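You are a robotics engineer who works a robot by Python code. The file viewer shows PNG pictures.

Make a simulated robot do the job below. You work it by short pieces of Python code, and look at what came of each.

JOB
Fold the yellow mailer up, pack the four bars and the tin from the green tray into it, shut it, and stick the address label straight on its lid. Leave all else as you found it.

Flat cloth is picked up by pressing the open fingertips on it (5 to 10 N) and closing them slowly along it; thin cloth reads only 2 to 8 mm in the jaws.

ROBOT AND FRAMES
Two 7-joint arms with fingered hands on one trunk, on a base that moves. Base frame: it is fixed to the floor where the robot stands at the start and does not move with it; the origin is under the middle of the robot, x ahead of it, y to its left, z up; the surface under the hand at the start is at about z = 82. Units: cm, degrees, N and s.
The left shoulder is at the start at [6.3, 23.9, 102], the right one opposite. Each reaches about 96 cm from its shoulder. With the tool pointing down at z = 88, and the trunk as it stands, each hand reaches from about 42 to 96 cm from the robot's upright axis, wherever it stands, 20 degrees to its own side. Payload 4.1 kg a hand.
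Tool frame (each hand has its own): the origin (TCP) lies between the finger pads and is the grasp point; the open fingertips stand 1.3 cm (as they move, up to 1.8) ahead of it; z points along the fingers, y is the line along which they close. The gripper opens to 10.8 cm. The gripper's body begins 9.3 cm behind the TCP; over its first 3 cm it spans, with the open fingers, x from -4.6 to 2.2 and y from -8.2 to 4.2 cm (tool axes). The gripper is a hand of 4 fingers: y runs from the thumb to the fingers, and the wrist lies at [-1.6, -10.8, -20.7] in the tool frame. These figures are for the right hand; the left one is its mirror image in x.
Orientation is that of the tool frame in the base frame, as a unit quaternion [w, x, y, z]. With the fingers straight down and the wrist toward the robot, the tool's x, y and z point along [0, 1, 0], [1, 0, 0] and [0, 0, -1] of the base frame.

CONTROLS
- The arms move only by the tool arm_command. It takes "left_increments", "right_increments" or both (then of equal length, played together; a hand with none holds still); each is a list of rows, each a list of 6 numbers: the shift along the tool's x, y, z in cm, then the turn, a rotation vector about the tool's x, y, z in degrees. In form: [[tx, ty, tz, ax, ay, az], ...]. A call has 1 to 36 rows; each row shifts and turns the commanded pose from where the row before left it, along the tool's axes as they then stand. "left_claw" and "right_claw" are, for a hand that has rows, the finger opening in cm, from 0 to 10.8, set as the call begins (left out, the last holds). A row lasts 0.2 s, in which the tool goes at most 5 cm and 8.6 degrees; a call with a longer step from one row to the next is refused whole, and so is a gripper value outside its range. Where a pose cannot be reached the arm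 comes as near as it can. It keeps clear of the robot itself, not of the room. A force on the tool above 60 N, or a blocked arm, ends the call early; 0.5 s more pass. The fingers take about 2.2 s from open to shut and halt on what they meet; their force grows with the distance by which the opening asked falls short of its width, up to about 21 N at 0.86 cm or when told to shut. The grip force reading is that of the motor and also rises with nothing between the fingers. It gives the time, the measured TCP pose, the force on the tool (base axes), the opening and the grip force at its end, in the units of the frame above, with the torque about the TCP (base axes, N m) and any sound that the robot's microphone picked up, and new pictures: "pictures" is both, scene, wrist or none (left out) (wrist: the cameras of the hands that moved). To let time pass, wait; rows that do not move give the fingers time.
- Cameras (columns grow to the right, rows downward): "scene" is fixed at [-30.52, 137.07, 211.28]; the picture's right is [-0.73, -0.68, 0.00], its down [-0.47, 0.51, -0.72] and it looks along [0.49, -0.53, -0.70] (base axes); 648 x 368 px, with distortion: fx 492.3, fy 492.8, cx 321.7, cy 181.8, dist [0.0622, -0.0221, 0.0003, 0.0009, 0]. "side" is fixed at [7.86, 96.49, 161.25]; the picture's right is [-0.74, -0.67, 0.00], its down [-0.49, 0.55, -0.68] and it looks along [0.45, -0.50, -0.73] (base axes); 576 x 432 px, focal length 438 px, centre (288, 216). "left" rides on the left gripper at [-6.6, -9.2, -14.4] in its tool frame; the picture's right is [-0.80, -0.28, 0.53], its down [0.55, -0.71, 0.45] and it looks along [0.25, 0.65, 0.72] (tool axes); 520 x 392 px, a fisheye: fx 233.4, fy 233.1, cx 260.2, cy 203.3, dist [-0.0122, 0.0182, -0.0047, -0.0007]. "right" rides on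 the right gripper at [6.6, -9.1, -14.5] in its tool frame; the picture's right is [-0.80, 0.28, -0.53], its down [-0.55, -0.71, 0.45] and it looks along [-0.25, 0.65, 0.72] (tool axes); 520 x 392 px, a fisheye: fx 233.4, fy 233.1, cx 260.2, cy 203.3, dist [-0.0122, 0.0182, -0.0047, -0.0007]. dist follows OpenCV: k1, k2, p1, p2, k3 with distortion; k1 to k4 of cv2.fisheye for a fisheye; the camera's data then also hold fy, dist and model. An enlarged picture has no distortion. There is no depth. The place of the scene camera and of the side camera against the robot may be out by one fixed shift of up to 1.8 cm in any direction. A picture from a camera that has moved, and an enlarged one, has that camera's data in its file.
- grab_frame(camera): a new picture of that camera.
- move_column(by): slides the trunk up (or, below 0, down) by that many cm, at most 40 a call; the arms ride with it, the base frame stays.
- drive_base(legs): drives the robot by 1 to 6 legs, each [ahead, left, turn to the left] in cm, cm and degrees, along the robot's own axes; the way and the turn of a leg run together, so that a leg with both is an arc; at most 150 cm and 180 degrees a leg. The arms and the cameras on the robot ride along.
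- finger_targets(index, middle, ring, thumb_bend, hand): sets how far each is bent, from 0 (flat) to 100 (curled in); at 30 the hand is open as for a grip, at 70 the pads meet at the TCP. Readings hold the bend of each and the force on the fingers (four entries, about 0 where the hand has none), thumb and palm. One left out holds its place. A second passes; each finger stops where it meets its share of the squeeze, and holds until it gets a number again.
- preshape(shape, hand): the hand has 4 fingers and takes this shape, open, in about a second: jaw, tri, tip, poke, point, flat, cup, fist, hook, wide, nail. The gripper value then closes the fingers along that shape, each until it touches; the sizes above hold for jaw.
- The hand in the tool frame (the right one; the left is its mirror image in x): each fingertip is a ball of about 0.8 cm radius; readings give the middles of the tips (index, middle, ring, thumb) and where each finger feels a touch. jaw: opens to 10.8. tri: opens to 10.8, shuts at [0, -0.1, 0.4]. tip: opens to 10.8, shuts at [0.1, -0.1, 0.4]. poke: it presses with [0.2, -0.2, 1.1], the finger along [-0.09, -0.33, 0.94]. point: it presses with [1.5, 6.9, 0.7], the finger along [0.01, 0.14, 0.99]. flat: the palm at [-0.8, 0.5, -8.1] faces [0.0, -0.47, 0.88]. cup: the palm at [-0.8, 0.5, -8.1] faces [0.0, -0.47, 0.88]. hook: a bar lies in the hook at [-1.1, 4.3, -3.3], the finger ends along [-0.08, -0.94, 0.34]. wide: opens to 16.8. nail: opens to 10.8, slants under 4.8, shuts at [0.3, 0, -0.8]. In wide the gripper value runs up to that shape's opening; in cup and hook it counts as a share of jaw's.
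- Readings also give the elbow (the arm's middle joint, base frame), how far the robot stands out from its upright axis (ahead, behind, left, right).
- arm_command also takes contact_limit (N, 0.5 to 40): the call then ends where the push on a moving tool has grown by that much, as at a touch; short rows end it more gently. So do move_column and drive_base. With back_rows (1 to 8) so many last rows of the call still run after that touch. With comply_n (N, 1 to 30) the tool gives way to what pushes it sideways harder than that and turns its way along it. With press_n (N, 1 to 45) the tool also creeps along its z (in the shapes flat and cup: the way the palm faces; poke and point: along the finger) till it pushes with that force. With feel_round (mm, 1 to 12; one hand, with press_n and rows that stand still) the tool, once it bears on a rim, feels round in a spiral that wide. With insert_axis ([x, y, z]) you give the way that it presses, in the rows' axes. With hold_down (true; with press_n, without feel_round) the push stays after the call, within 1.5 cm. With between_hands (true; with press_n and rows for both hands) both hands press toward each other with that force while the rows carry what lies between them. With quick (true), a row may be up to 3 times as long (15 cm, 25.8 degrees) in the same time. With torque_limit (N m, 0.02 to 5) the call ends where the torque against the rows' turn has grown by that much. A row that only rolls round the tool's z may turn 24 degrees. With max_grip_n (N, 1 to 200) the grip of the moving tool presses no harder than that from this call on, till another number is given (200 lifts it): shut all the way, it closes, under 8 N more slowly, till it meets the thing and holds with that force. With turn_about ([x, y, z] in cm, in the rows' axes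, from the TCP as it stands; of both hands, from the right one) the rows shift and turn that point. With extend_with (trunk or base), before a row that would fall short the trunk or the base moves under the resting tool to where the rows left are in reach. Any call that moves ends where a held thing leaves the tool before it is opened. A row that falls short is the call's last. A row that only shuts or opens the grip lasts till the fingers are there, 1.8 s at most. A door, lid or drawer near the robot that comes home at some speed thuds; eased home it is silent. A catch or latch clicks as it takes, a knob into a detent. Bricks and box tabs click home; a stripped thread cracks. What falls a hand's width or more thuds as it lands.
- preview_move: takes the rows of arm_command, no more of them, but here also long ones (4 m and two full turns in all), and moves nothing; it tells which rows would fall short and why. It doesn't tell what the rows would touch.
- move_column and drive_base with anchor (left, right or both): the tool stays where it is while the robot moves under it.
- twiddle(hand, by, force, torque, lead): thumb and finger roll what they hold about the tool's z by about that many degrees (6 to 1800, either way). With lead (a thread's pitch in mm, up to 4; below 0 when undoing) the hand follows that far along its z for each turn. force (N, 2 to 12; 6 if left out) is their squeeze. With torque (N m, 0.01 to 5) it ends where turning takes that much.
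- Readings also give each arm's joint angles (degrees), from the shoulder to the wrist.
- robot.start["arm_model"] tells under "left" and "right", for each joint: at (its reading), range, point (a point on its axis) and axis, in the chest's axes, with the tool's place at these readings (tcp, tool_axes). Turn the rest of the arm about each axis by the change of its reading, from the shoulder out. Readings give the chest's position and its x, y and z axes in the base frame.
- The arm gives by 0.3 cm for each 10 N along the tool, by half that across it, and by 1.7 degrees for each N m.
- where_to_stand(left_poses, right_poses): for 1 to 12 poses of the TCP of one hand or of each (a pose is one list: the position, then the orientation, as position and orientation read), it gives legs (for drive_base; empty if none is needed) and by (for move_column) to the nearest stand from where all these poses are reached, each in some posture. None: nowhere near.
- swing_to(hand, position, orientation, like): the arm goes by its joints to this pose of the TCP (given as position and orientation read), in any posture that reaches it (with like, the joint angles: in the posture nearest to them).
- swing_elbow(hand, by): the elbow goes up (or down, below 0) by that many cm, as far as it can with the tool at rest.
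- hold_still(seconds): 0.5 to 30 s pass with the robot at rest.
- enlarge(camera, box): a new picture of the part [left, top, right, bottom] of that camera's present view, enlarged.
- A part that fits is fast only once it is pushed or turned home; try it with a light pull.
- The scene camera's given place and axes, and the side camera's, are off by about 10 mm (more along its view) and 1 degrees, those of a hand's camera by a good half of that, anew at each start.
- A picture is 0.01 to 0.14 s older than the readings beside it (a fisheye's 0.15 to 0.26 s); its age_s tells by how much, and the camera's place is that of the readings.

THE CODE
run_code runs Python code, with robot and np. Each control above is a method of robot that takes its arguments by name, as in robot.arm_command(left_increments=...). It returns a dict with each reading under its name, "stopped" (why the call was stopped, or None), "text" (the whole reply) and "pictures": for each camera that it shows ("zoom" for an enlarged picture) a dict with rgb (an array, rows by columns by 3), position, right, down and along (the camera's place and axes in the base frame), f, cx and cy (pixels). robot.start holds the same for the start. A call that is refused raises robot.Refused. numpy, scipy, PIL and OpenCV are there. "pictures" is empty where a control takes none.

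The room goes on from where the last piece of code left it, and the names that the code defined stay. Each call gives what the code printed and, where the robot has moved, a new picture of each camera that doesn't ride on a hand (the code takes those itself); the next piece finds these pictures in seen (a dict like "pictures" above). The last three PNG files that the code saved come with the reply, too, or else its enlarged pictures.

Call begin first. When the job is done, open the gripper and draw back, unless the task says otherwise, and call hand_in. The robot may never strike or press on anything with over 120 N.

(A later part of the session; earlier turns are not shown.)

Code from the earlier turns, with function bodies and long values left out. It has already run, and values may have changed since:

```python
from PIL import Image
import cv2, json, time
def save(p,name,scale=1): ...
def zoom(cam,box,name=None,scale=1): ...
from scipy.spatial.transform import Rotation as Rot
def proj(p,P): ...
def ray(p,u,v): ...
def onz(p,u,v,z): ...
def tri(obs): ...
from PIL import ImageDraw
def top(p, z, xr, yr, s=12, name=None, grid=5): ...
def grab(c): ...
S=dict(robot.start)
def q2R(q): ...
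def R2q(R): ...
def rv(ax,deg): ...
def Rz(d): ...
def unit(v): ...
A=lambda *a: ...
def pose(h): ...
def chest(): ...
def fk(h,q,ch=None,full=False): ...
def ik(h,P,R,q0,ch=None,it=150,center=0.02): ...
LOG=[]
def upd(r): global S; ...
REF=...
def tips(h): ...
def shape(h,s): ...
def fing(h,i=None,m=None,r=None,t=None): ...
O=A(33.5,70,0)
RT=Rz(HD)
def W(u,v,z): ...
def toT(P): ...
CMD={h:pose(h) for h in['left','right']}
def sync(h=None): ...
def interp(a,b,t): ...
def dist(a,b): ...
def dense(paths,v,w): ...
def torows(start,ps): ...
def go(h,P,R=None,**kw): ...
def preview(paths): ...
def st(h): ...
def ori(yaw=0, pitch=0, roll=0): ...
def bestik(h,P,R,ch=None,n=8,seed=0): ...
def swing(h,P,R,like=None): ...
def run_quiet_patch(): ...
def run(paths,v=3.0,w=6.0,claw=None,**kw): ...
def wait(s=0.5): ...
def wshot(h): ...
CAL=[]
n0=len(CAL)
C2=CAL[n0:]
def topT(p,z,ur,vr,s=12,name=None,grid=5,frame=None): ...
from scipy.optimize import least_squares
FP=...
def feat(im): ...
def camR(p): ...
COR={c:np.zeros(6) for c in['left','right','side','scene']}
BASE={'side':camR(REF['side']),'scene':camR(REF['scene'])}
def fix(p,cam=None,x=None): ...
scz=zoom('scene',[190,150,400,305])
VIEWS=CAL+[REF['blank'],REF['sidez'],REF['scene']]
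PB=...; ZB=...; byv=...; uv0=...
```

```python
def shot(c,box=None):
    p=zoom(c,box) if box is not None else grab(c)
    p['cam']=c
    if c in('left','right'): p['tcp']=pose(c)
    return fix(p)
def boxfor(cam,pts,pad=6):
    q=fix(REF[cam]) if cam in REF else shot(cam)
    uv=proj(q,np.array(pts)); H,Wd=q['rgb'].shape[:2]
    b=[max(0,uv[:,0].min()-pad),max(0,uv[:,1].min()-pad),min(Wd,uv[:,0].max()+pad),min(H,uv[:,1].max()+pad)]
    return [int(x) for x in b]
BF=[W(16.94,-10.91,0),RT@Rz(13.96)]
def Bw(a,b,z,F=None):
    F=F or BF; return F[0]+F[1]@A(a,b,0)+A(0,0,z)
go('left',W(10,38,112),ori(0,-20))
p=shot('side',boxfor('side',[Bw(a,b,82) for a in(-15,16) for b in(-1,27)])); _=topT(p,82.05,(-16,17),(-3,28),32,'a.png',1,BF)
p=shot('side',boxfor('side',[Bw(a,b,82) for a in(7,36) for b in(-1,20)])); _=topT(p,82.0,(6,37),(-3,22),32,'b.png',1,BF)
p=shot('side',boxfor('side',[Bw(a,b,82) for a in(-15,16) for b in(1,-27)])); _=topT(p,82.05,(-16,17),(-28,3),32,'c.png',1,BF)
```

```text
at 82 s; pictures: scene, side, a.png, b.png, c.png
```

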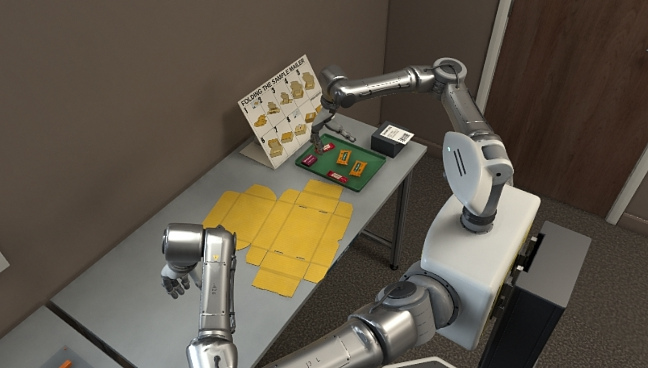

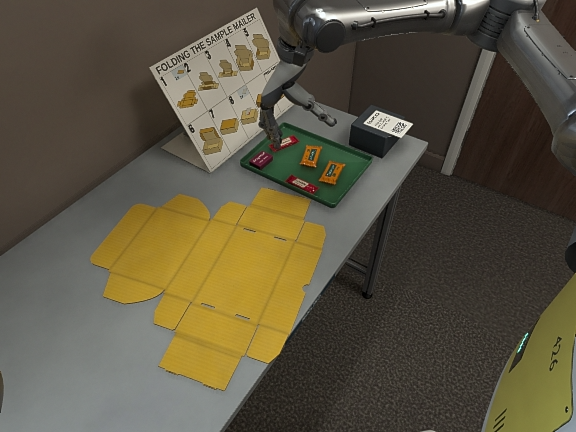

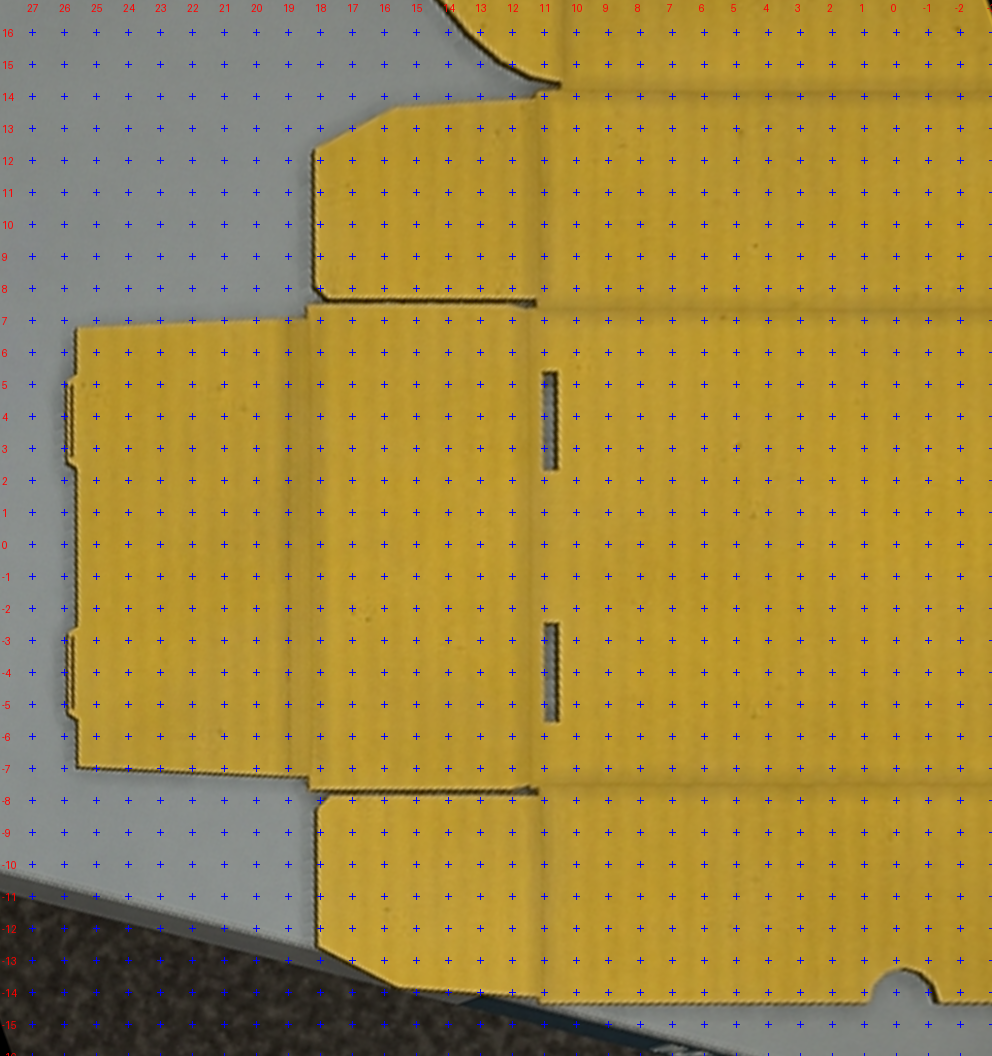

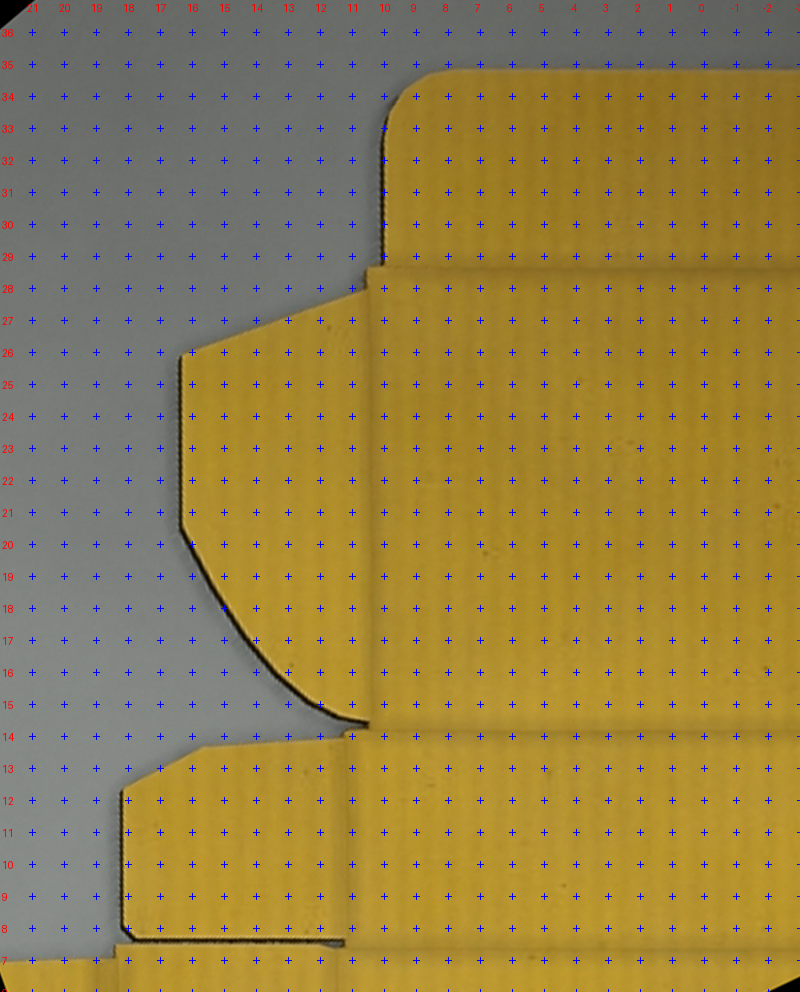

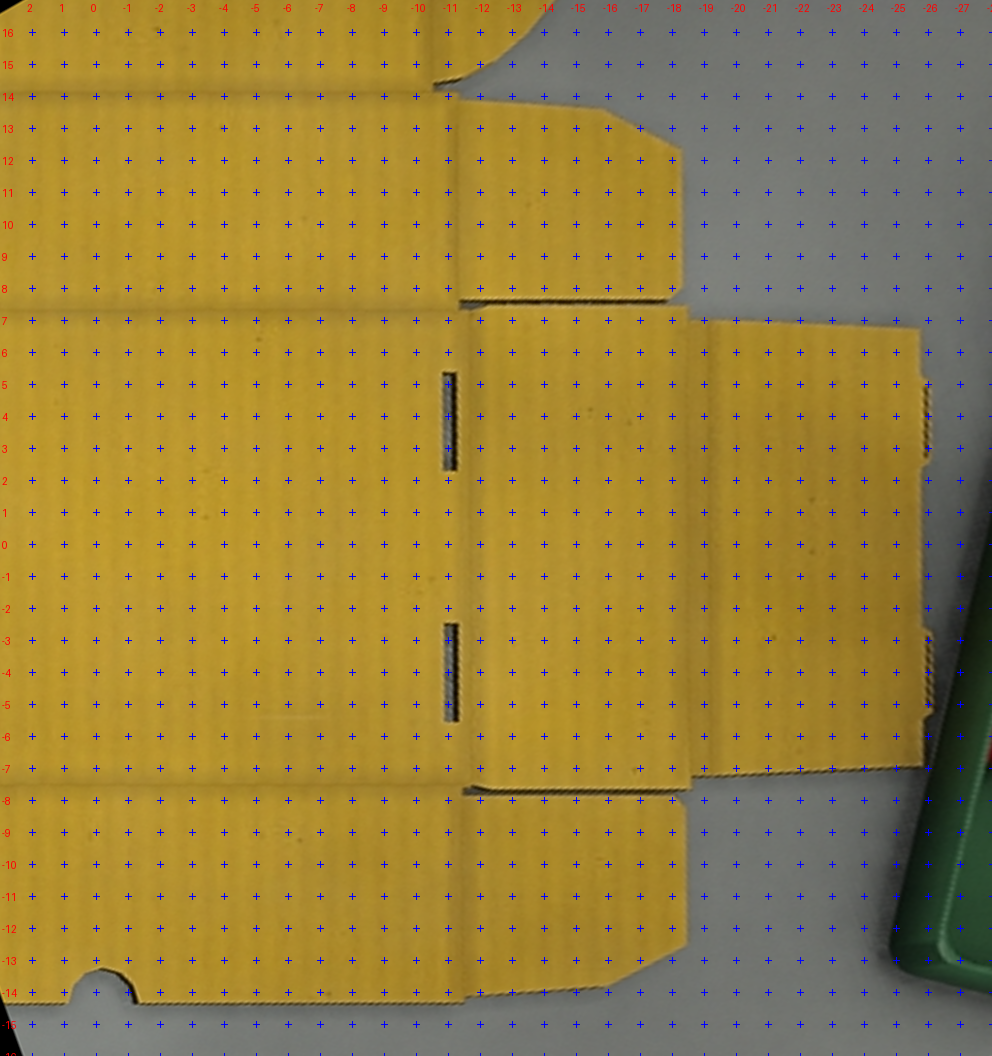

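```python
def checkpath(h,ps,q=None):
    q=np.array(S[h+'_joint angles'] if q is None else q,float); out=[]
    for P,R in ps:
        q,e,a,m=ik(h,P,R,q,it=60); out.append((np.round(q).astype(int).tolist(),round(e,2),round(a,1),round(m),np.round(toT(fk(h,q,None,True)[2][3])).tolist()))
    return out
Pp=W(20,-8,106); d=unit(fix(REF['side'])['position']-(Pp+A(0,0,4)))
zz=unit(A(0,0,-1)-d*(-d[2])); Rp=np.stack([d,np.cross(zz,d),zz],1)@rv([1,0,0],-15)
print(checkpath('right',[(Pp,Rp)])); print(preview({'right':[(Pp,Rp)]}))
```

```text
[([54, 52, -43, 100, 106, -47, 15], np.float64(0.0), np.float64(0.0), 44, [-9.0, -48.0, 114.0])]
every row is in reach
right fingertips at the last pose, as now bent (base frame): [[57.6, 69.7, 107.4], [58.9, 69.1, 106.2], [60.2, 68.1, 105.4], [50.5, 60.5, 104.2]]
at 82 s; pictures: scene, side
```

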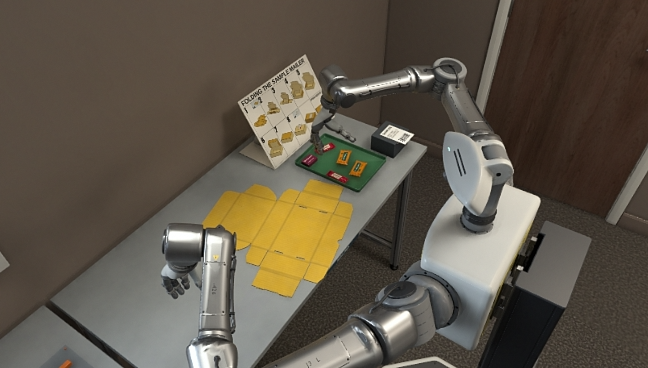

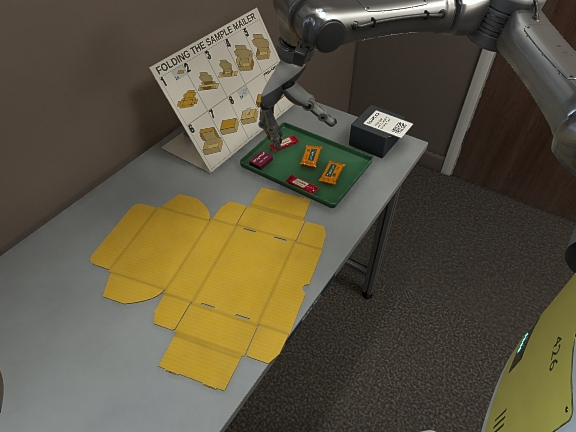

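```python
go('right',Pp,Rp); st('right')
def prof(h='right',s=24,yr=(-13,13),zr=(-14,4),x=0.3):
    P,R=pose(h); p=shot('side',boxfor('side',[P+R@A(0,y,z) for y in yr for z in zr],2))
    ys=yr[0]+np.arange(int((yr[1]-yr[0])*s))/s; zs=zr[0]+np.arange(int((zr[1]-zr[0])*s))/s
    Y,Z=np.meshgrid(ys,zs); uv=proj(p,np.stack([np.full_like(Y,x),Y,Z],-1)@R.T+P).astype('float32')
    im=cv2.remap(p['rgb'].astype('uint8'),uv[...,0],uv[...,1],cv2.INTER_CUBIC)
    im=(255*(im/255.)**0.65).astype('uint8')
    I=Image.fromarray(im); D=ImageDraw.Draw(I)
    for y in range(int(yr[0])+1,int(yr[1]),2):
        D.text(((y-yr[0])*s-4,0),str(y),fill=(255,0,0))
        for z in range(int(zr[0]),int(zr[1]),2):
            a=(y-yr[0])*s; b=(z-zr[0])*s; D.line([a-2,b,a+2,b],fill=(0,0,255)); D.line([a,b-2,a,b+2],fill=(0,0,255))
    for z in range(int(zr[0]),int(zr[1]),2): D.text((0,(z-zr[0])*s-5),str(z),fill=(255,0,0))
    for t in tips(h):
        a=(t[1]-yr[0])*s; b=(t[2]-zr[0])*s; D.ellipse([a-.8*s,b-.8*s,a+.8*s,b+.8*s],outline=(255,0,0))
    return np.array(I)
def claw(h,c,n=3,**kw):
    return run({h:[CMD[h]]*n},claw=c,**kw)
def settle(h,mx=8):
    for _ in range(mx):
        t=tips(h); wait(0.5)
        if np.abs(tips(h)-t).max()<0.03: break
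def mosaic(ims,n,name):
    ims=[np.asarray(i).astype('uint8') for i in ims]
    while len(ims)%n: ims.append(np.zeros_like(ims[0]))
    Image.fromarray(np.vstack([np.hstack(ims[i:i+n]) for i in range(0,len(ims),n)])).save(name)
ims=[]
def rec(t): settle('right'); ims.append(prof()); print(t,S['right_bend'],S['right_opening'],tips('right').tolist())
rec('jaw'); claw('right',0); rec('jaw shut'); claw('right',10.8)
shape('right','nail'); rec('nail'); claw('right',4.5); rec('nail4.5'); claw('right',2); rec('nail2'); claw('right',0); rec('nail0')
mosaic(ims,2,'a.png'); ims=[]
shape('right','point'); rec('point'); fing('right',i=0); rec('point0'); fing('right',i=15); rec('point15'); shape('right','poke'); rec('poke'); shape('right','flat'); rec('flat')
shape('right','tip'); fing('right',100,100,100,30); rec('thumb')
mosaic(ims,2,'b.png')
```

```text
right uvz [ 19.83  -8.17 105.99] err [-0.17 -0.17 -0.01] F [-0.7 -0.5 -0.5] ff [0.0, 0.0, 0.0, 0.0, 0.0, 0.2] q [56, 55, -46, 101, 110, -44, 14]
jaw [31.0, 30.0, 30.0, 30.0] 10.72 [[0.93, 5.94, 0.49], [-0.86, 6.11, 0.46], [-2.73, 6.18, 0.08], [-0.68, -6.11, 0.22]]
  >> ['left_mean force: [0.02, 0.05, 0.02]', 'right_mean force: [-0.05, 0.03, -0.08]']
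jaw shut [70.0, 72.0, 71.0, 73.0] 0.0 [[0.81, 0.5, 0.48], [-1.04, 0.07, 0.19], [-2.8, 0.42, -0.03], [0.16, -0.34, 0.21]]
  >> ['left_mean force: [0.04, 0.06, 0.03]', 'right_mean force: [0.0, 0.0, 0.09]']
nail [30.0, 93.0, 95.0, 33.0] 10.37 [[-0.04, 6.08, 0.36], [-1.03, -0.4, -5.03], [-2.69, -0.77, -5.99], [-0.67, -6.09, 0.26]]
  >> ['left_mean force: [0.2, 0.13, 0.02]', 'right_mean force: [-0.07, 0.11, 0.08]']
nail4.5 [60.0, 93.0, 95.0, 29.0] 4.52 [[0.05, 2.97, -0.75], [-1.03, -0.4, -5.03], [-2.69, -0.77, -5.99], [-0.18, -3.06, -0.86]]
  >> ['left_mean force: [-0.13, 0.04, -0.11]', 'right_mean force: [-0.07, -0.08, 0.2]']
nail2 [71.0, 93.0, 95.0, 29.0] 1.91 [[0.21, 1.74, -0.71], [-0.97, -0.33, -5.18], [-2.69, -0.77, -5.99], [0.09, -1.79, -0.88]]
  >> ['left_mean force: [0.17, 0.05, 0.0]', 'right_mean force: [0.0, -0.13, 0.19]']
nail0 [74.0, 100.0, 100.0, 77.0] 0.02 [[0.3, 0.5, -0.75], [-0.9, -0.28, -6.29], [-2.69, -0.4, -7.08], [0.27, -0.49, -0.83]]
point [28.0, 99.0, 100.0, 99.0] 0.0 [[1.6, 6.69, 0.02], [-1.11, -0.8, -6.05], [-2.72, -1.05, -6.82], [1.09, 3.47, -2.87]]
point0 [0.0, 99.0, 100.0, 99.0] 5.47 [[1.2, 10.41, -2.68], [-1.11, -0.8, -6.05], [-2.72, -1.05, -6.82], [1.09, 3.47, -2.87]]
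point15 [16.0, 99.0, 100.0, 99.0] 3.93 [[1.1, 8.52, -0.83], [-1.11, -0.8, -6.05], [-2.72, -1.05, -6.82], [1.09, 3.47, -2.87]]
poke [71.0, 93.0, 95.0, 100.0] 0.02 [[0.18, 0.08, 0.34], [-1.0, -0.46, -5.15], [-2.68, -0.77, -6.0], [0.59, -0.39, -4.39]]
flat [0.0, 0.0, 0.0, 30.0] 10.38 [[1.28, 10.46, -2.68], [-1.06, 11.51, -2.04], [-3.5, 10.56, -2.63], [1.41, 5.4, -3.0]]
thumb [63.0, 100.0, 100.0, 31.0] 5.71 [[0.78, 0.91, 0.58], [-1.06, -0.7, -6.19], [-2.71, -0.98, -6.8], [-0.74, -6.15, 0.13]]
at 127 s; pictures: scene, side, a.png, b.png
```

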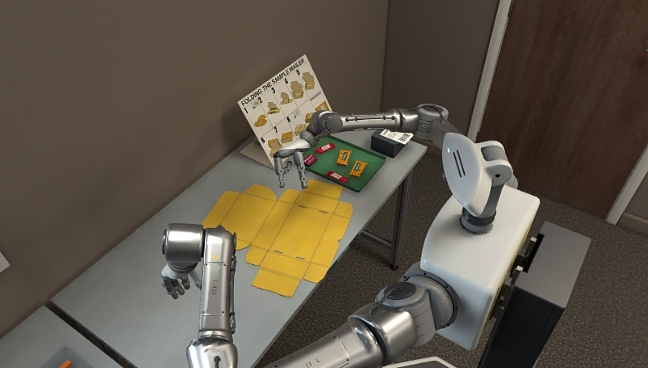

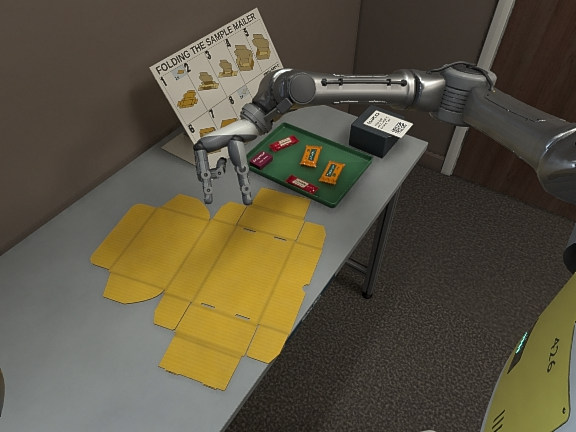

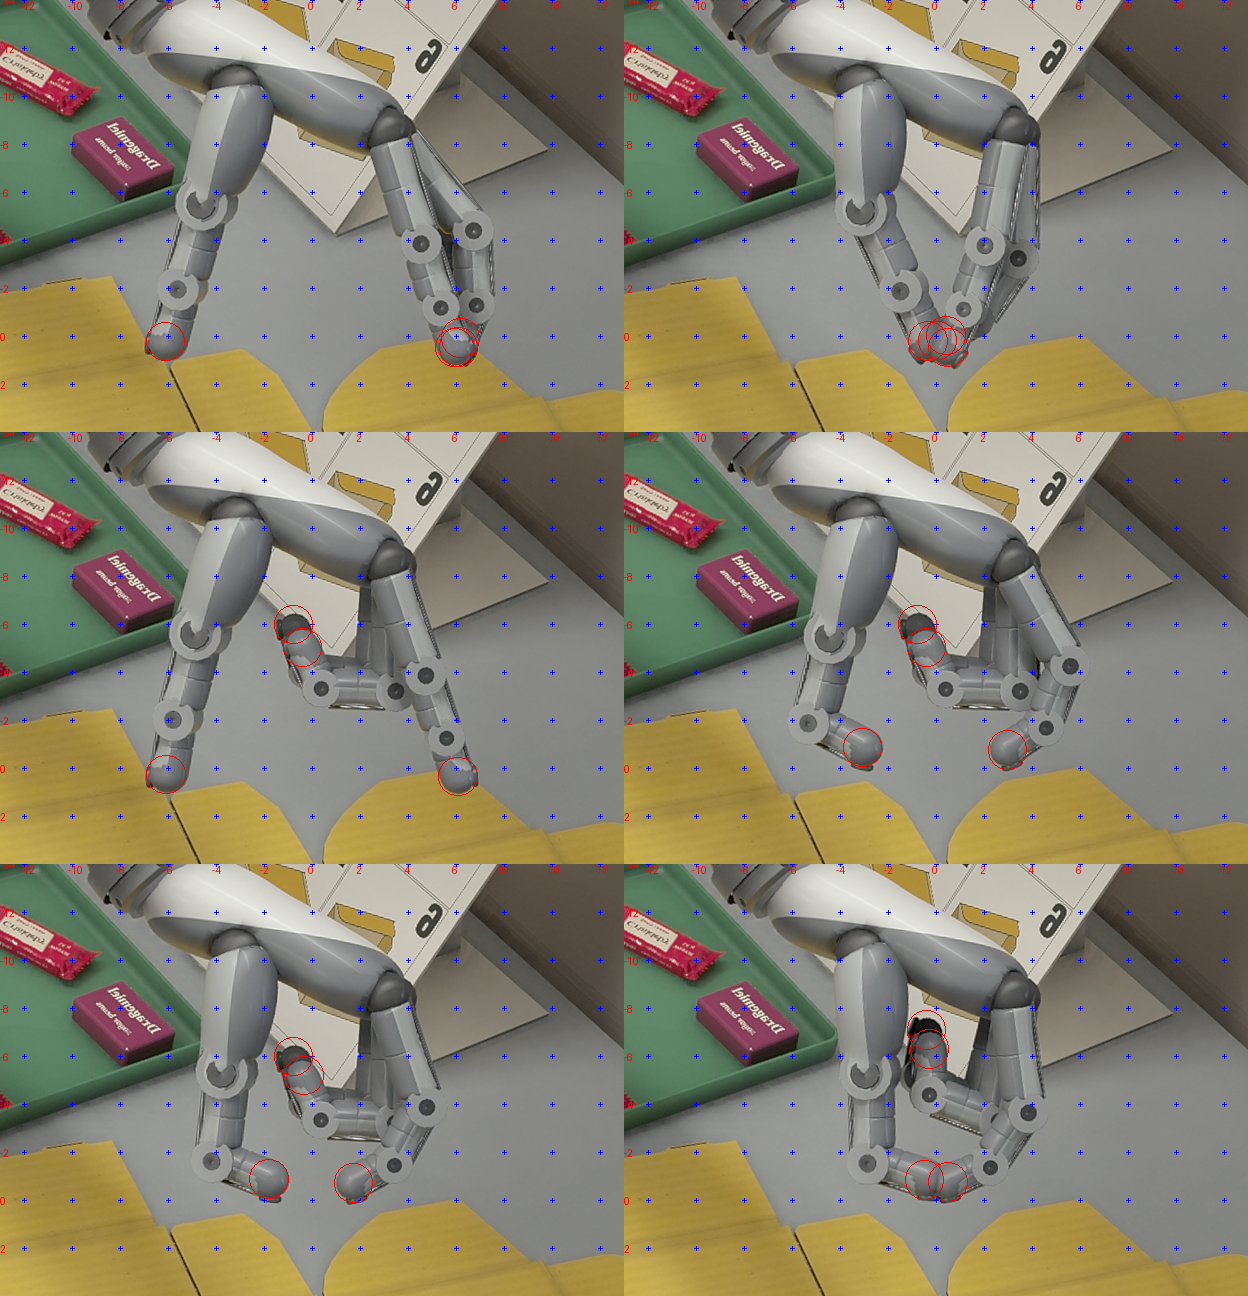

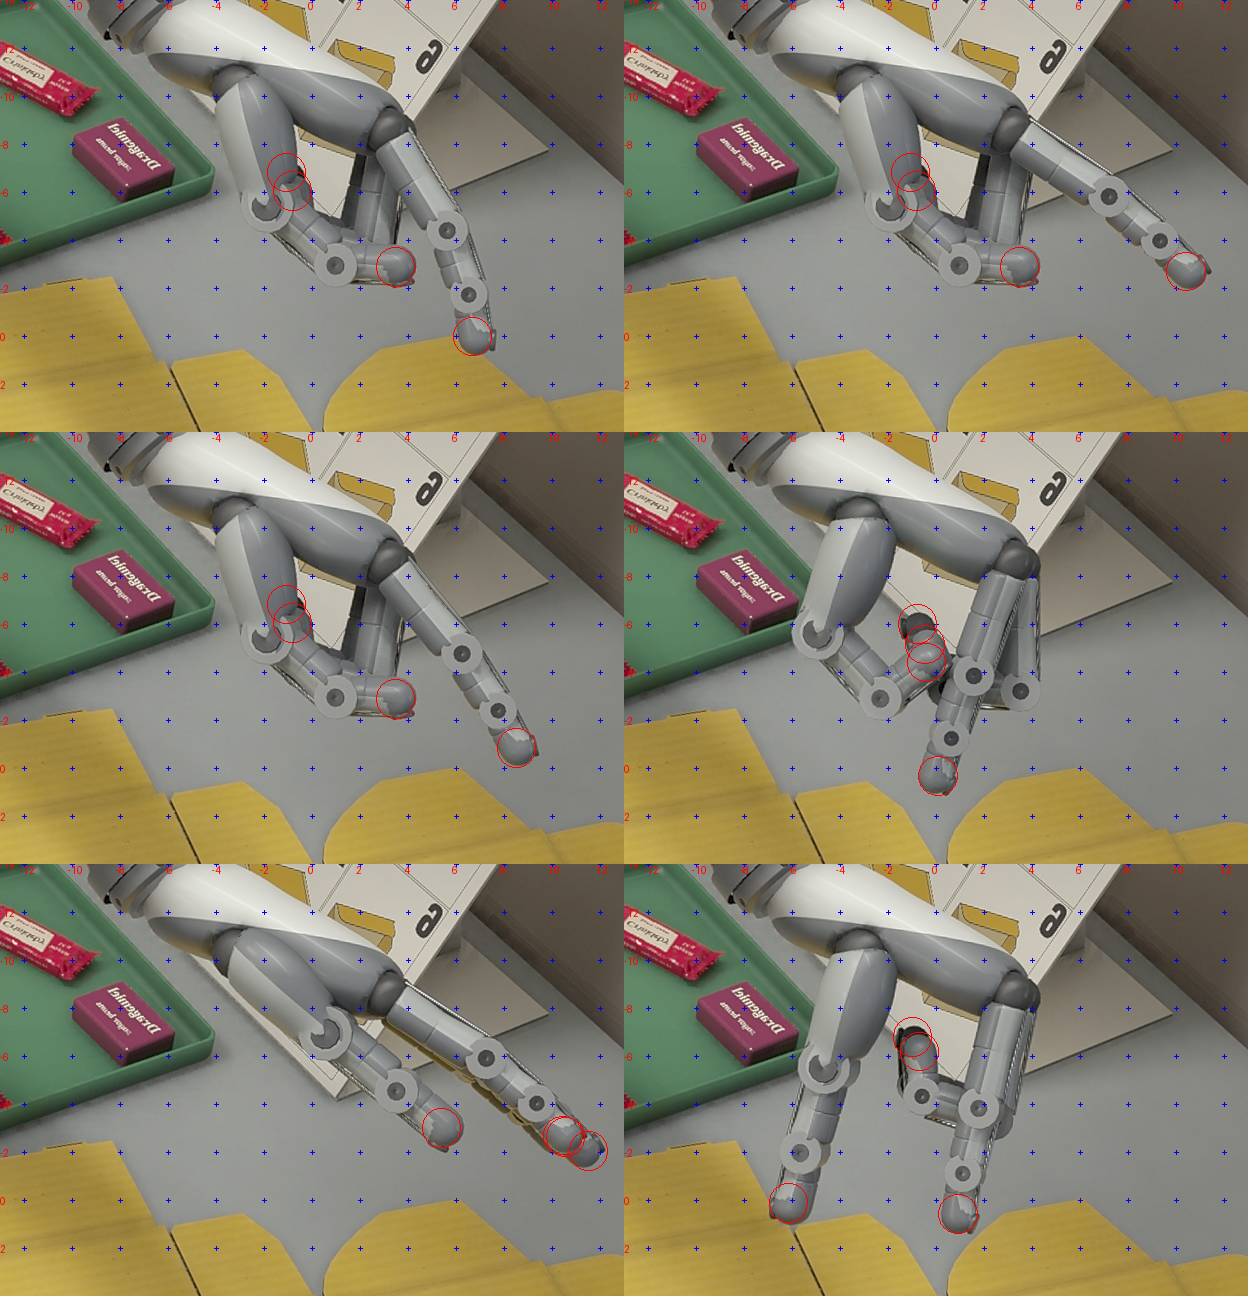

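```python
_run0=run
def run(paths,v=3.0,w=6.0,claw=None,**kw):
    D=dense(paths,v,w); hs=list(D); n=len(D[hs[0]]); r=None
    for i in range(0,n,36):
        a=dict(kw)
        for h in hs:
            a[h+'_increments']=torows(CMD[h],D[h][i:i+36])
            if claw is not None: a[h+'_claw']=claw[h] if isinstance(claw,dict) else claw
        r=upd(robot.arm_command(**a))
        extra=[l for l in r['text'].split('\n') if l.split(':')[0] not in robot.start and 'joints allow' not in l and 'mean force' not in l and not l.lower().startswith('stopped')]
        if extra: print('  >>',extra)
        if r['stopped'] or any(k in kw for k in('press_n','comply_n')):
            for h in hs: sync(h)
            if r['stopped']: return r
        else:
            for h in hs:
                CMD[h]=D[h][min(i+35,n-1)]
                d,an=dist(CMD[h],pose(h))
                if d>0.5 or an>2.5: print('  off',h,round(d,2),round(an,1),S[h+'_wrist_force'])
                if d>1.5 or an>6:
                    sync(h); r['stopped']='short'; return r
    return r
def tipsW(h):
    P,R=pose(h); return tips(h)@R.T+P
def toB(P,F=None):
    F=F or BF; return (np.asarray(P)-F[0])@F[1]
def mf(s=0.6):
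    r=wait(s); out={}
    for h in['left','right']: out[h]=np.round(RT.T@np.array(r.get(h+'_mean force',r[h+'_wrist_force'])),2)
    return out
shape('right','tip'); claw('right',10.8); settle('right'); print(tips('right'))
R=ori(13.96,0)
go('right',Bw(0,-2,95),R); r=go('right',Bw(0,-2,84.3),R,v=2); print(toB(tipsW('right'))[[0,3]]); print(mf())
for k in range(12):
    go('right',CMD['right'][0]-A(0,0,0.15)); f=mf()['right']
    print(np.round(toB(tipsW('right'))[[0,3]],2).tolist(),round(CMD['right'][0][2],2),pose('right')[0][2],f,S['right_finger forces'])
    if f[2]>3.5: break
print(r['text'])
```

```text
[[ 0.08  5.92  0.43]
 [-0.94 -0.34 -5.15]
 [-2.75 -0.86 -5.99]
 [-0.74 -6.02  0.16]]
[[ 5.82915947 -1.791037   83.76063784]
 [-6.10581529 -2.66954459 84.06641863]]
{'left': array([-0.04,  0.1 , -0.16]), 'right': array([-0.01, -0.49, -0.21])}
[[6.0, -1.73, 83.66], [-5.93, -2.61, 83.97]] 84.15 84.11 [ 0.09 -0.    0.05] [0.1, 0.0, 0.0, 0.0, 0.0, 0.0]
[[5.87, -1.82, 83.42], [-6.06, -2.7, 83.73]] 84.0 83.87 [-0.08  0.    0.43] [0.1, 0.0, 0.0, 0.0, 0.1, 0.0]
[[5.83, -1.89, 83.34], [-6.1, -2.77, 83.65]] 83.85 83.79 [-0.24  0.43 -0.18] [0.1, 0.1, 0.0, 0.0, 0.0, 0.0]
[[5.75, -1.87, 83.23], [-6.18, -2.75, 83.54]] 83.7 83.68 [-0.45  0.12  0.27] [0.0, 0.1, 0.0, 0.1, 0.0, 0.0]
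[[5.74, -1.94, 83.06], [-6.2, -2.82, 83.37]] 83.55 83.51 [-0.15  0.   -0.28] [0.0, 0.1, 0.1, 0.0, 0.0, 0.0]
[[5.85, -1.79, 82.93], [-6.08, -2.67, 83.24]] 83.4 83.38 [-0.12 -0.33 -0.2 ] [0.1, 0.0, 0.2, 0.1, 0.0, 0.1]
  >> ['right_touch: [[0.04, 5.91, 1.07], -, -, -]']
[[5.97, -2.0, 82.95], [-6.23, -2.8, 83.12]] 83.25 83.26 [-0.02  0.11  1.03] [0.5, 0.1, 0.1, 0.0, 0.6, 0.1]
  >> ['right_touch: [[0.0, 6.2, 0.91], -, -, [-0.76, -6.04, 0.93]]']
[[6.04, -2.0, 82.99], [-6.18, -2.72, 83.06]] 83.1 83.2 [ 0.32 -0.31  2.12] [0.9, 0.0, 0.0, 0.0, 1.2, 0.0]
  >> ['right_touch: [[0.07, 6.22, 0.94], -, -, [-0.77, -6.12, 0.89]]']
[[5.97, -1.91, 82.82], [-6.33, -2.9, 82.97]] 82.95 83.12 [1.13 0.1  4.98] [2.9, 0.0, 0.0, 0.0, 2.2, 0.0]
time_s: 133.2
left_position: [38.0, 109.28, 111.8]
left_orientation: [-0.112, 0.645, 0.744, -0.131]
left_wrist_force: [-0.3, -0.3, 0.0]
left_moment: [-0.02, 0.0, 0.0]
left_opening: 10.79
left_gripper_force: 0.1
left_shape: jaw
left_bend: [30.0, 30.0, 30.0, 30.0]
left_finger forces: [0.1, 0.0, 0.1, 0.1, 0.0, 0.0]
left_fingertips: [[-0.96, 6.1, 0.46], [1.01, 6.2, 0.5], [2.82, 6.19, 0.01], [0.7, -6.06, 0.14]]
left_joint angles: [64.3, 87.5, -51.0, 120.8, 88.3, -82.6, 50.2]
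left_elbow: [3.35, 125.1, 131.12]
right_position: [52.44, 59.79, 84.21]
right_orientation: [-0.003, 0.557, 0.831, 0.0]
right_wrist_force: [0.1, -0.4, 0.4]
right_moment: [-0.04, 0.0, 0.0]
right_opening: 10.39
right_gripper_force: 0.0
right_shape: tip
right_bend: [31.0, 93.0, 95.0, 31.0]
right_finger forces: [0.0, 0.0, 0.1, 0.0, 0.1, 0.0]
right_fingertips: [[0.08, 5.92, 0.43], [-0.94, -0.34, -5.15], [-2.75, -0.86, -5.99], [-0.74, -6.02, 0.16]]
right_joint angles: [50.0, 48.4, -74.4, 111.4, 25.5, -62.7, 71.6]
right_elbow: [30.02, 22.49, 109.01]
right joints allow a turn about the tool's z of: [110.0, -50.0]
trunk travel left (down, up): [-74.5, 19.5]
robot x, y, heading: [-11.4, 63.83, 7.6]
stands out: [69.8, 28.9, 66.2, 53.1]
chest position: [-11.17, 63.79, 123.77]
chest axes: [[0.99, 0.1412, -0.0037], [-0.1412, 0.99, -0.0008], [0.0036, 0.0013, 1.0]]
at 144 s; pictures: scene, side
```

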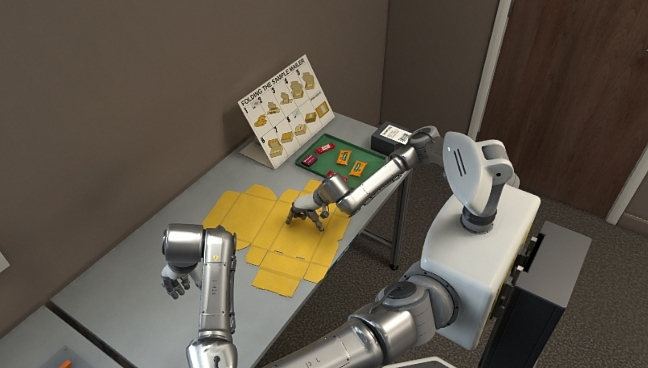

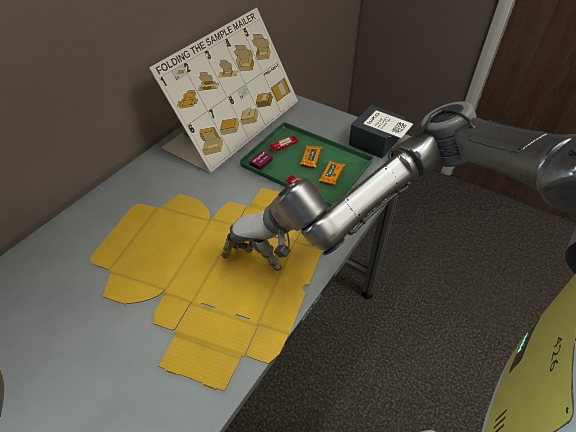

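```python
def run(paths,v=3.0,w=6.0,claw=None,**kw):
    D=dense(paths,v,w); hs=list(D); n=len(D[hs[0]]); r=None
    for i in range(0,n,36):
        a=dict(kw)
        for h in hs:
            a[h+'_increments']=torows(CMD[h],D[h][i:i+36])
            if claw is not None: a[h+'_claw']=claw[h] if isinstance(claw,dict) else claw
        r=upd(robot.arm_command(**a))
        extra=[l for l in r['text'].split('\n') if l.split(':')[0] not in robot.start and not any(s in l for s in('joints allow','mean force','_touch:')) and not l.lower().startswith('stopped')]
        if extra: print('  >>',extra)
        if r['stopped'] or any(k in kw for k in('press_n','comply_n')):
            for h in hs: sync(h)
            if r['stopped']: return r
        else:
            for h in hs:
                CMD[h]=D[h][min(i+35,n-1)]
                d,an=dist(CMD[h],pose(h))
                if d>0.6 or an>2.5: print('  off',h,round(d,2),round(an,1),S[h+'_wrist_force'])
                if d>1.5 or an>6:
                    sync(h); r['stopped']='short'; return r
    return r
def upd(r):
    global S
    for h in('left','right'): S[h+'_touch']=None
    for k,v in r.items():
        if k not in('pictures',): S[k]=v
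    LOG.append({k:v for k,v in r.items() if k!='pictures'})
    if r.get('stopped'): print('STOPPED:',r['stopped'])
    return r
def carry(h,F0,F1,**kw):
    P,R=CMD[h]; ps=[]
    for t in np.linspace(0,1,9)[1:]:
        o,Rr=interp(F0,F1,t); ps.append((o+Rr@F0[1].T@(P-F0[0]),Rr@F0[1].T@R))
    return run({h:ps},**kw)
F1=[W(14,-5,0),RT@Rz(7)]
carry('right',BF,F1,v=0.8,w=1.2); st('right'); print(S['right_touch'])
p=shot('side'); _=topT(p,82.2,(-10,55),(-40,30),12,'a.png')
```

```text
right uvz [14.2  -7.04 83.48] err [-0.04 -0.06  0.53] F [ 2.6 -1.7  7.8] ff [5.4, 0.1, 0.0, 0.1, 1.8, 0.0] q [48, 39, -75, 113, 18, -76, 82]
[[0.2, 5.93, 1.16], None, None, [-0.63, -5.95, 0.99]]
at 148 s; pictures: scene, side, a.png
```

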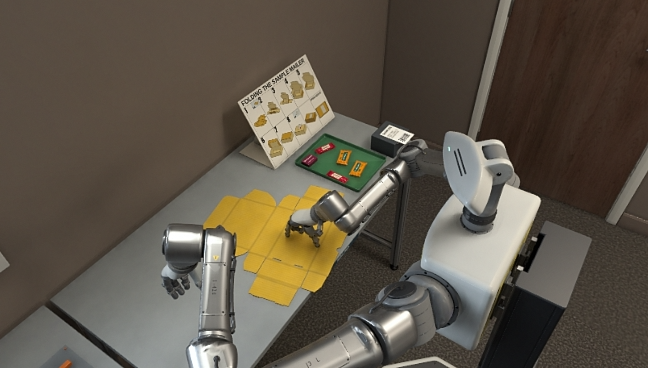

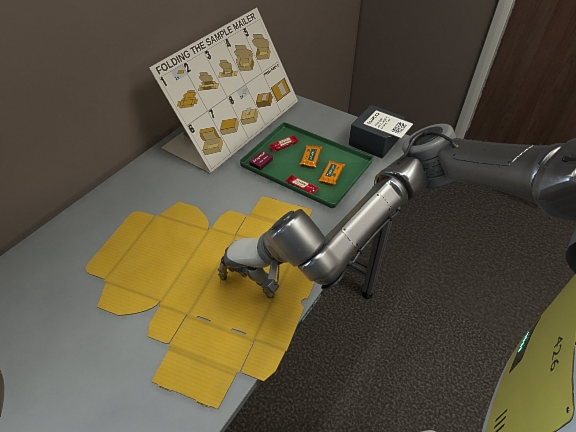

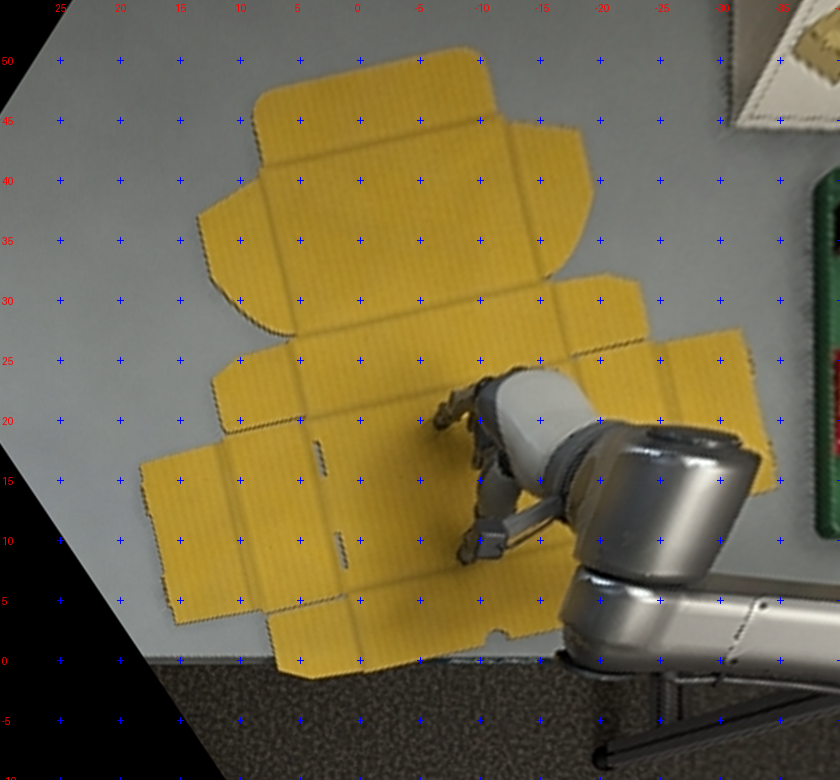

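```python
go('right',CMD['right'][0]+A(0,0,6))
ZC=82.13  # card mid-plane
PAN={}
def addp(n,par,hp,hd,poly): PAN[n]=(par,A(*hp,0),A(*hd,0),np.array([(a,b,0) for a,b in poly],float))
addp('base',None,(0,0),(1,0),[(-7.45,-11.55),(-7.45,11.55),(7.45,11.55),(7.45,-11.55)])
notch=[(-14.25+1.02*np.sin(t),1.02*np.cos(t)) for t in np.linspace(0,np.pi,7)]
addp('F','base',(-7.45,0),(0,1),[(-7.45,-11.25),(-7.45,11.25),(-14.25,11.25)]+notch+[(-14.25,-11.25)])
addp('B','base',(7.45,0),(0,-1),[(7.45,-11.25),(7.45,11.25),(14.25,11.25),(14.25,-11.25)])
addp('L','B',(14.25,0),(0,-1),[(14.25,-10.5),(14.25,10.5),(28.75,10.5),(28.75,-10.5)])
cor=[(32.65+2.3*np.sin(t),7.8+2.3*np.cos(t)) for t in np.linspace(0,np.pi/2,5)]
addp('K','L',(28.75,0),(0,-1),[(28.75,-10.1),(28.75,10.1)]+cor+[(a,-b) for a,b in cor[::-1]])
for s,n in[(1,'L'),(-1,'R')]:
    ear=[(7.75,11.25),(14.05,11.25),(13.75,15.7),(12.45,18.3),(8.1,18.3),(7.75,17.9)]
    addp('EF'+n,'F',(0,11.25*s),(s,0),[(-a,b*s) for a,b in ear])
    addp('EB'+n,'B',(0,11.25*s),(s,0),[(a,b*s) for a,b in ear])
    addp('S'+n,'base',(0,11.55*s),(s,0),[(-7.55,11.55*s),(7.55,11.55*s),(7.55,18.45*s),(-7.55,18.45*s)])
    addp('T'+n,'S'+n,(0,18.45*s),(s,0),[(-7.15,18.45*s),(7.15,18.45*s),(7.15,19.1*s),(-7.15,19.1*s)])
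    addp('I'+n,'T'+n,(0,19.1*s),(s,0),[(a,b*s) for a,b in[(-7.15,19.1),(7.15,19.1),(6.85,25.65),(5.4,25.65),(5.2,26),(2.65,26),(2.45,25.65),(-2.45,25.65),(-2.65,26),(-5.2,26),(-5.4,25.65),(-6.85,25.65)]])
    addp('D'+n,'L',(0,10.5*s),(s,0),[(a,b*s) for a,b in[(14.55,10.5),(28.1,10.5),(26,16.4),(20.6,16.4),(18.7,15.4),(17.2,14.4),(16.1,13.4),(15.2,12.4),(14.75,11.5)]])
M=dict({k:0. for k in PAN if k!='base'},u=15.3,v=-8.5,yaw=12.)
def frameM(m=None):
    m=m or M; return [W(m['u'],m['v'],0),RT@Rz(m['yaw'])]
def panT(m=None):
    m=m or M; F=frameM(m); T={}
    for n,(par,hp,hd,poly) in PAN.items():
        if par is None: T[n]=(F[1],F[0]+A(0,0,ZC+m.get('dz',0)))
        else:
            R,t=T[par]; Ri=rv(hd,m[n]); T[n]=(R@Ri,t+R@(hp-Ri@hp))
    return T
def ppt(n,a,b,h=0,m=None):
    R,t=panT(m)[n]; return R@A(a,b,h)+t
def polys(m=None):
    T=panT(m); return {n:PAN[n][3]@T[n][0].T+T[n][1] for n in PAN}
def edgepts(P,step=0.5,closed=True):
    out=[];tg=[]
    for i in range(len(P)):
        a,b=P[i],P[(i+1)%len(P)]; k=max(1,int(np.linalg.norm(b-a)/step))
        for j in range(k): out.append(a+(b-a)*(j+.5)/k); tg.append(unit(b-a))
    return np.array(out),np.array(tg)
def overlay(p,m=None,name=None,scale=2,only=None,extra=None,gamma=0.8):
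    im=(255*(np.asarray(p['rgb'])/255.)**gamma).astype('uint8')
    I=Image.fromarray(im); I=I.resize((int(I.width*scale),int(I.height*scale)),Image.LANCZOS); D=ImageDraw.Draw(I)
    if only!=[]:
      for n,P in polys(m).items():
        if only and n not in only: continue
        e,_=edgepts(P,0.35); uv=(proj(p,e)+0.5)*scale-0.5
        for a,b in uv: D.ellipse([a-.8,b-.8,a+.8,b+.8],fill=(255,0,0) if n[0] in'EDK' else (0,0,255))
    if extra is not None:
        for a,b in (proj(p,np.array(extra))+0.5)*scale-0.5: D.ellipse([a-3,b-3,a+3,b+3],outline=(0,255,0))
    if name: I.save(name)
    return np.array(I)
from scipy.ndimage import map_coordinates, gaussian_filter
def fitM(pics,free,m=None,rad=(1.5,0.8,0.4,0.3),only=None,verbose=True):
    # silhouette fit: yellow inside the panel, not yellow outside
    m=dict(m or M); Fs=[gaussian_filter(np.clip(feat(p['rgb']),0,0.55),0.6) for p in pics]
    EP={n:edgepts(PAN[n][3],0.4) for n in PAN if not only or n in only}
    for rd in rad:
        T=panT(m); C=[]
        for pi,(p,Fm) in enumerate(zip(pics,Fs)):
            for n,(e,tg) in EP.items():
                R,t=T[n]; P=e@R.T+t; uv=proj(p,P); d=proj(p,P+0.1*tg@R.T)-uv; L=np.linalg.norm(d,axis=1)+1e-9
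                nr=np.stack([-d[:,1],d[:,0]],1)/L[:,None]
                cen=proj(p,PAN[n][3].mean(0)@R.T+t); nr*=np.sign(((uv-cen)*nr).sum(1))[:,None]
                ppc=p['f']/np.linalg.norm(P-p['position'],axis=1)
                ss=np.linspace(-1,1,41)[None,:]*(rd*ppc+2)[:,None]
                X=uv[:,None,:]+ss[...,None]*nr[:,None,:]
                val=map_coordinates(Fm,[X[...,1],X[...,0]],order=1,cval=np.nan)
                for i in range(len(e)):
                    v=val[i]
                    if np.isnan(v).any() or v[:3].min()<0.45 or v[-3:].max()>0.2: continue
                    k=np.argmax(v<0.3); s=ss[i,k-1]+(ss[i,k]-ss[i,k-1])*(v[k-1]-0.3)/(v[k-1]-v[k])
                    C.append((pi,n,e[i],uv[i]+s*nr[i],nr[i],ppc[i]))
        G={}
        for c in C: G.setdefault((c[0],c[1]),[]).append(c)
        G={k:[np.array([c[j] for c in v]) for j in(2,3,4,5)] for k,v in G.items()}
        x0=np.array([m.get(k,0) for k in free])
        def res(x):
            mm=dict(m,**dict(zip(free,x))); T=panT(mm); out=[(x-x0)*0.005]
            for (pi,n),(e,q,nr,ppc) in G.items():
                out.append(((proj(pics[pi],e@T[n][0].T+T[n][1])-q)*nr).sum(1)/ppc)
            return np.concatenate(out)
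        so=least_squares(res,x0,loss='cauchy',f_scale=max(0.1,rd/4))
        m.update({k:float(v) for k,v in zip(free,so.x)})
    if verbose: print({k:round(m[k],2) for k in free},'n',len(C),'med',round(float(np.median(np.abs(res(so.x)))),3))
    return m
# refit cameras with the touched height
cams=['left','right','side','scene']
def res(x):
    P=x[24:].reshape(-1,3); out=[]
    for vi,(js,uv) in byv.items():
        if len(js)==0: continue
        p=VIEWS[vi]; k=cams.index(p['cam']); q=fix(p,x=x[6*k:6*k+6])
        out.append(((proj(q,P[js])-uv)*(233/p['f'] if p['cam'] in('left','right') else 500/p['f'])).ravel())
    out.append(x[:24]*np.tile([0.3]*3+[0.4]*3,4)*0.7); out.append((P[:,2]-82.17)*4)
    return np.concatenate(out)
so=least_squares(res,np.r_[np.concatenate([COR[c] for c in cams]),PB.ravel()],loss='soft_l1',f_scale=0.5,max_nfev=40)
for k,c in enumerate(cams): COR[c]=so.x[6*k:6*k+6].copy(); print(c,np.round(COR[c],2))
print(np.median(np.abs(res(so.x))))
ps=shot('side',[70,180,340,420]); pr=shot('right')
M=fitM([ps],['u','v','yaw']); _=fitM([pr],['u','v','yaw'])
_=overlay(ps,name='a.png'); _=overlay(pr,name='b.png')
```

```text
left [ 1.06  0.34 -0.29  0.05  0.06  0.24]
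right [-0.73  0.4   0.51  0.72  0.25  0.02]
side [-0.    0.02 -1.37 -0.52  0.07  0.06]
scene [-1.05 -1.4  -1.77  0.18 -0.22  1.09]
0.20045353612437963
{'u': 15.23, 'v': -8.09, 'yaw': 12.81} n 403 med 0.057
{'u': 15.42, 'v': -7.83, 'yaw': 12.68} n 289 med 0.052
at 151 s; pictures: scene, side, a.png, b.png
```

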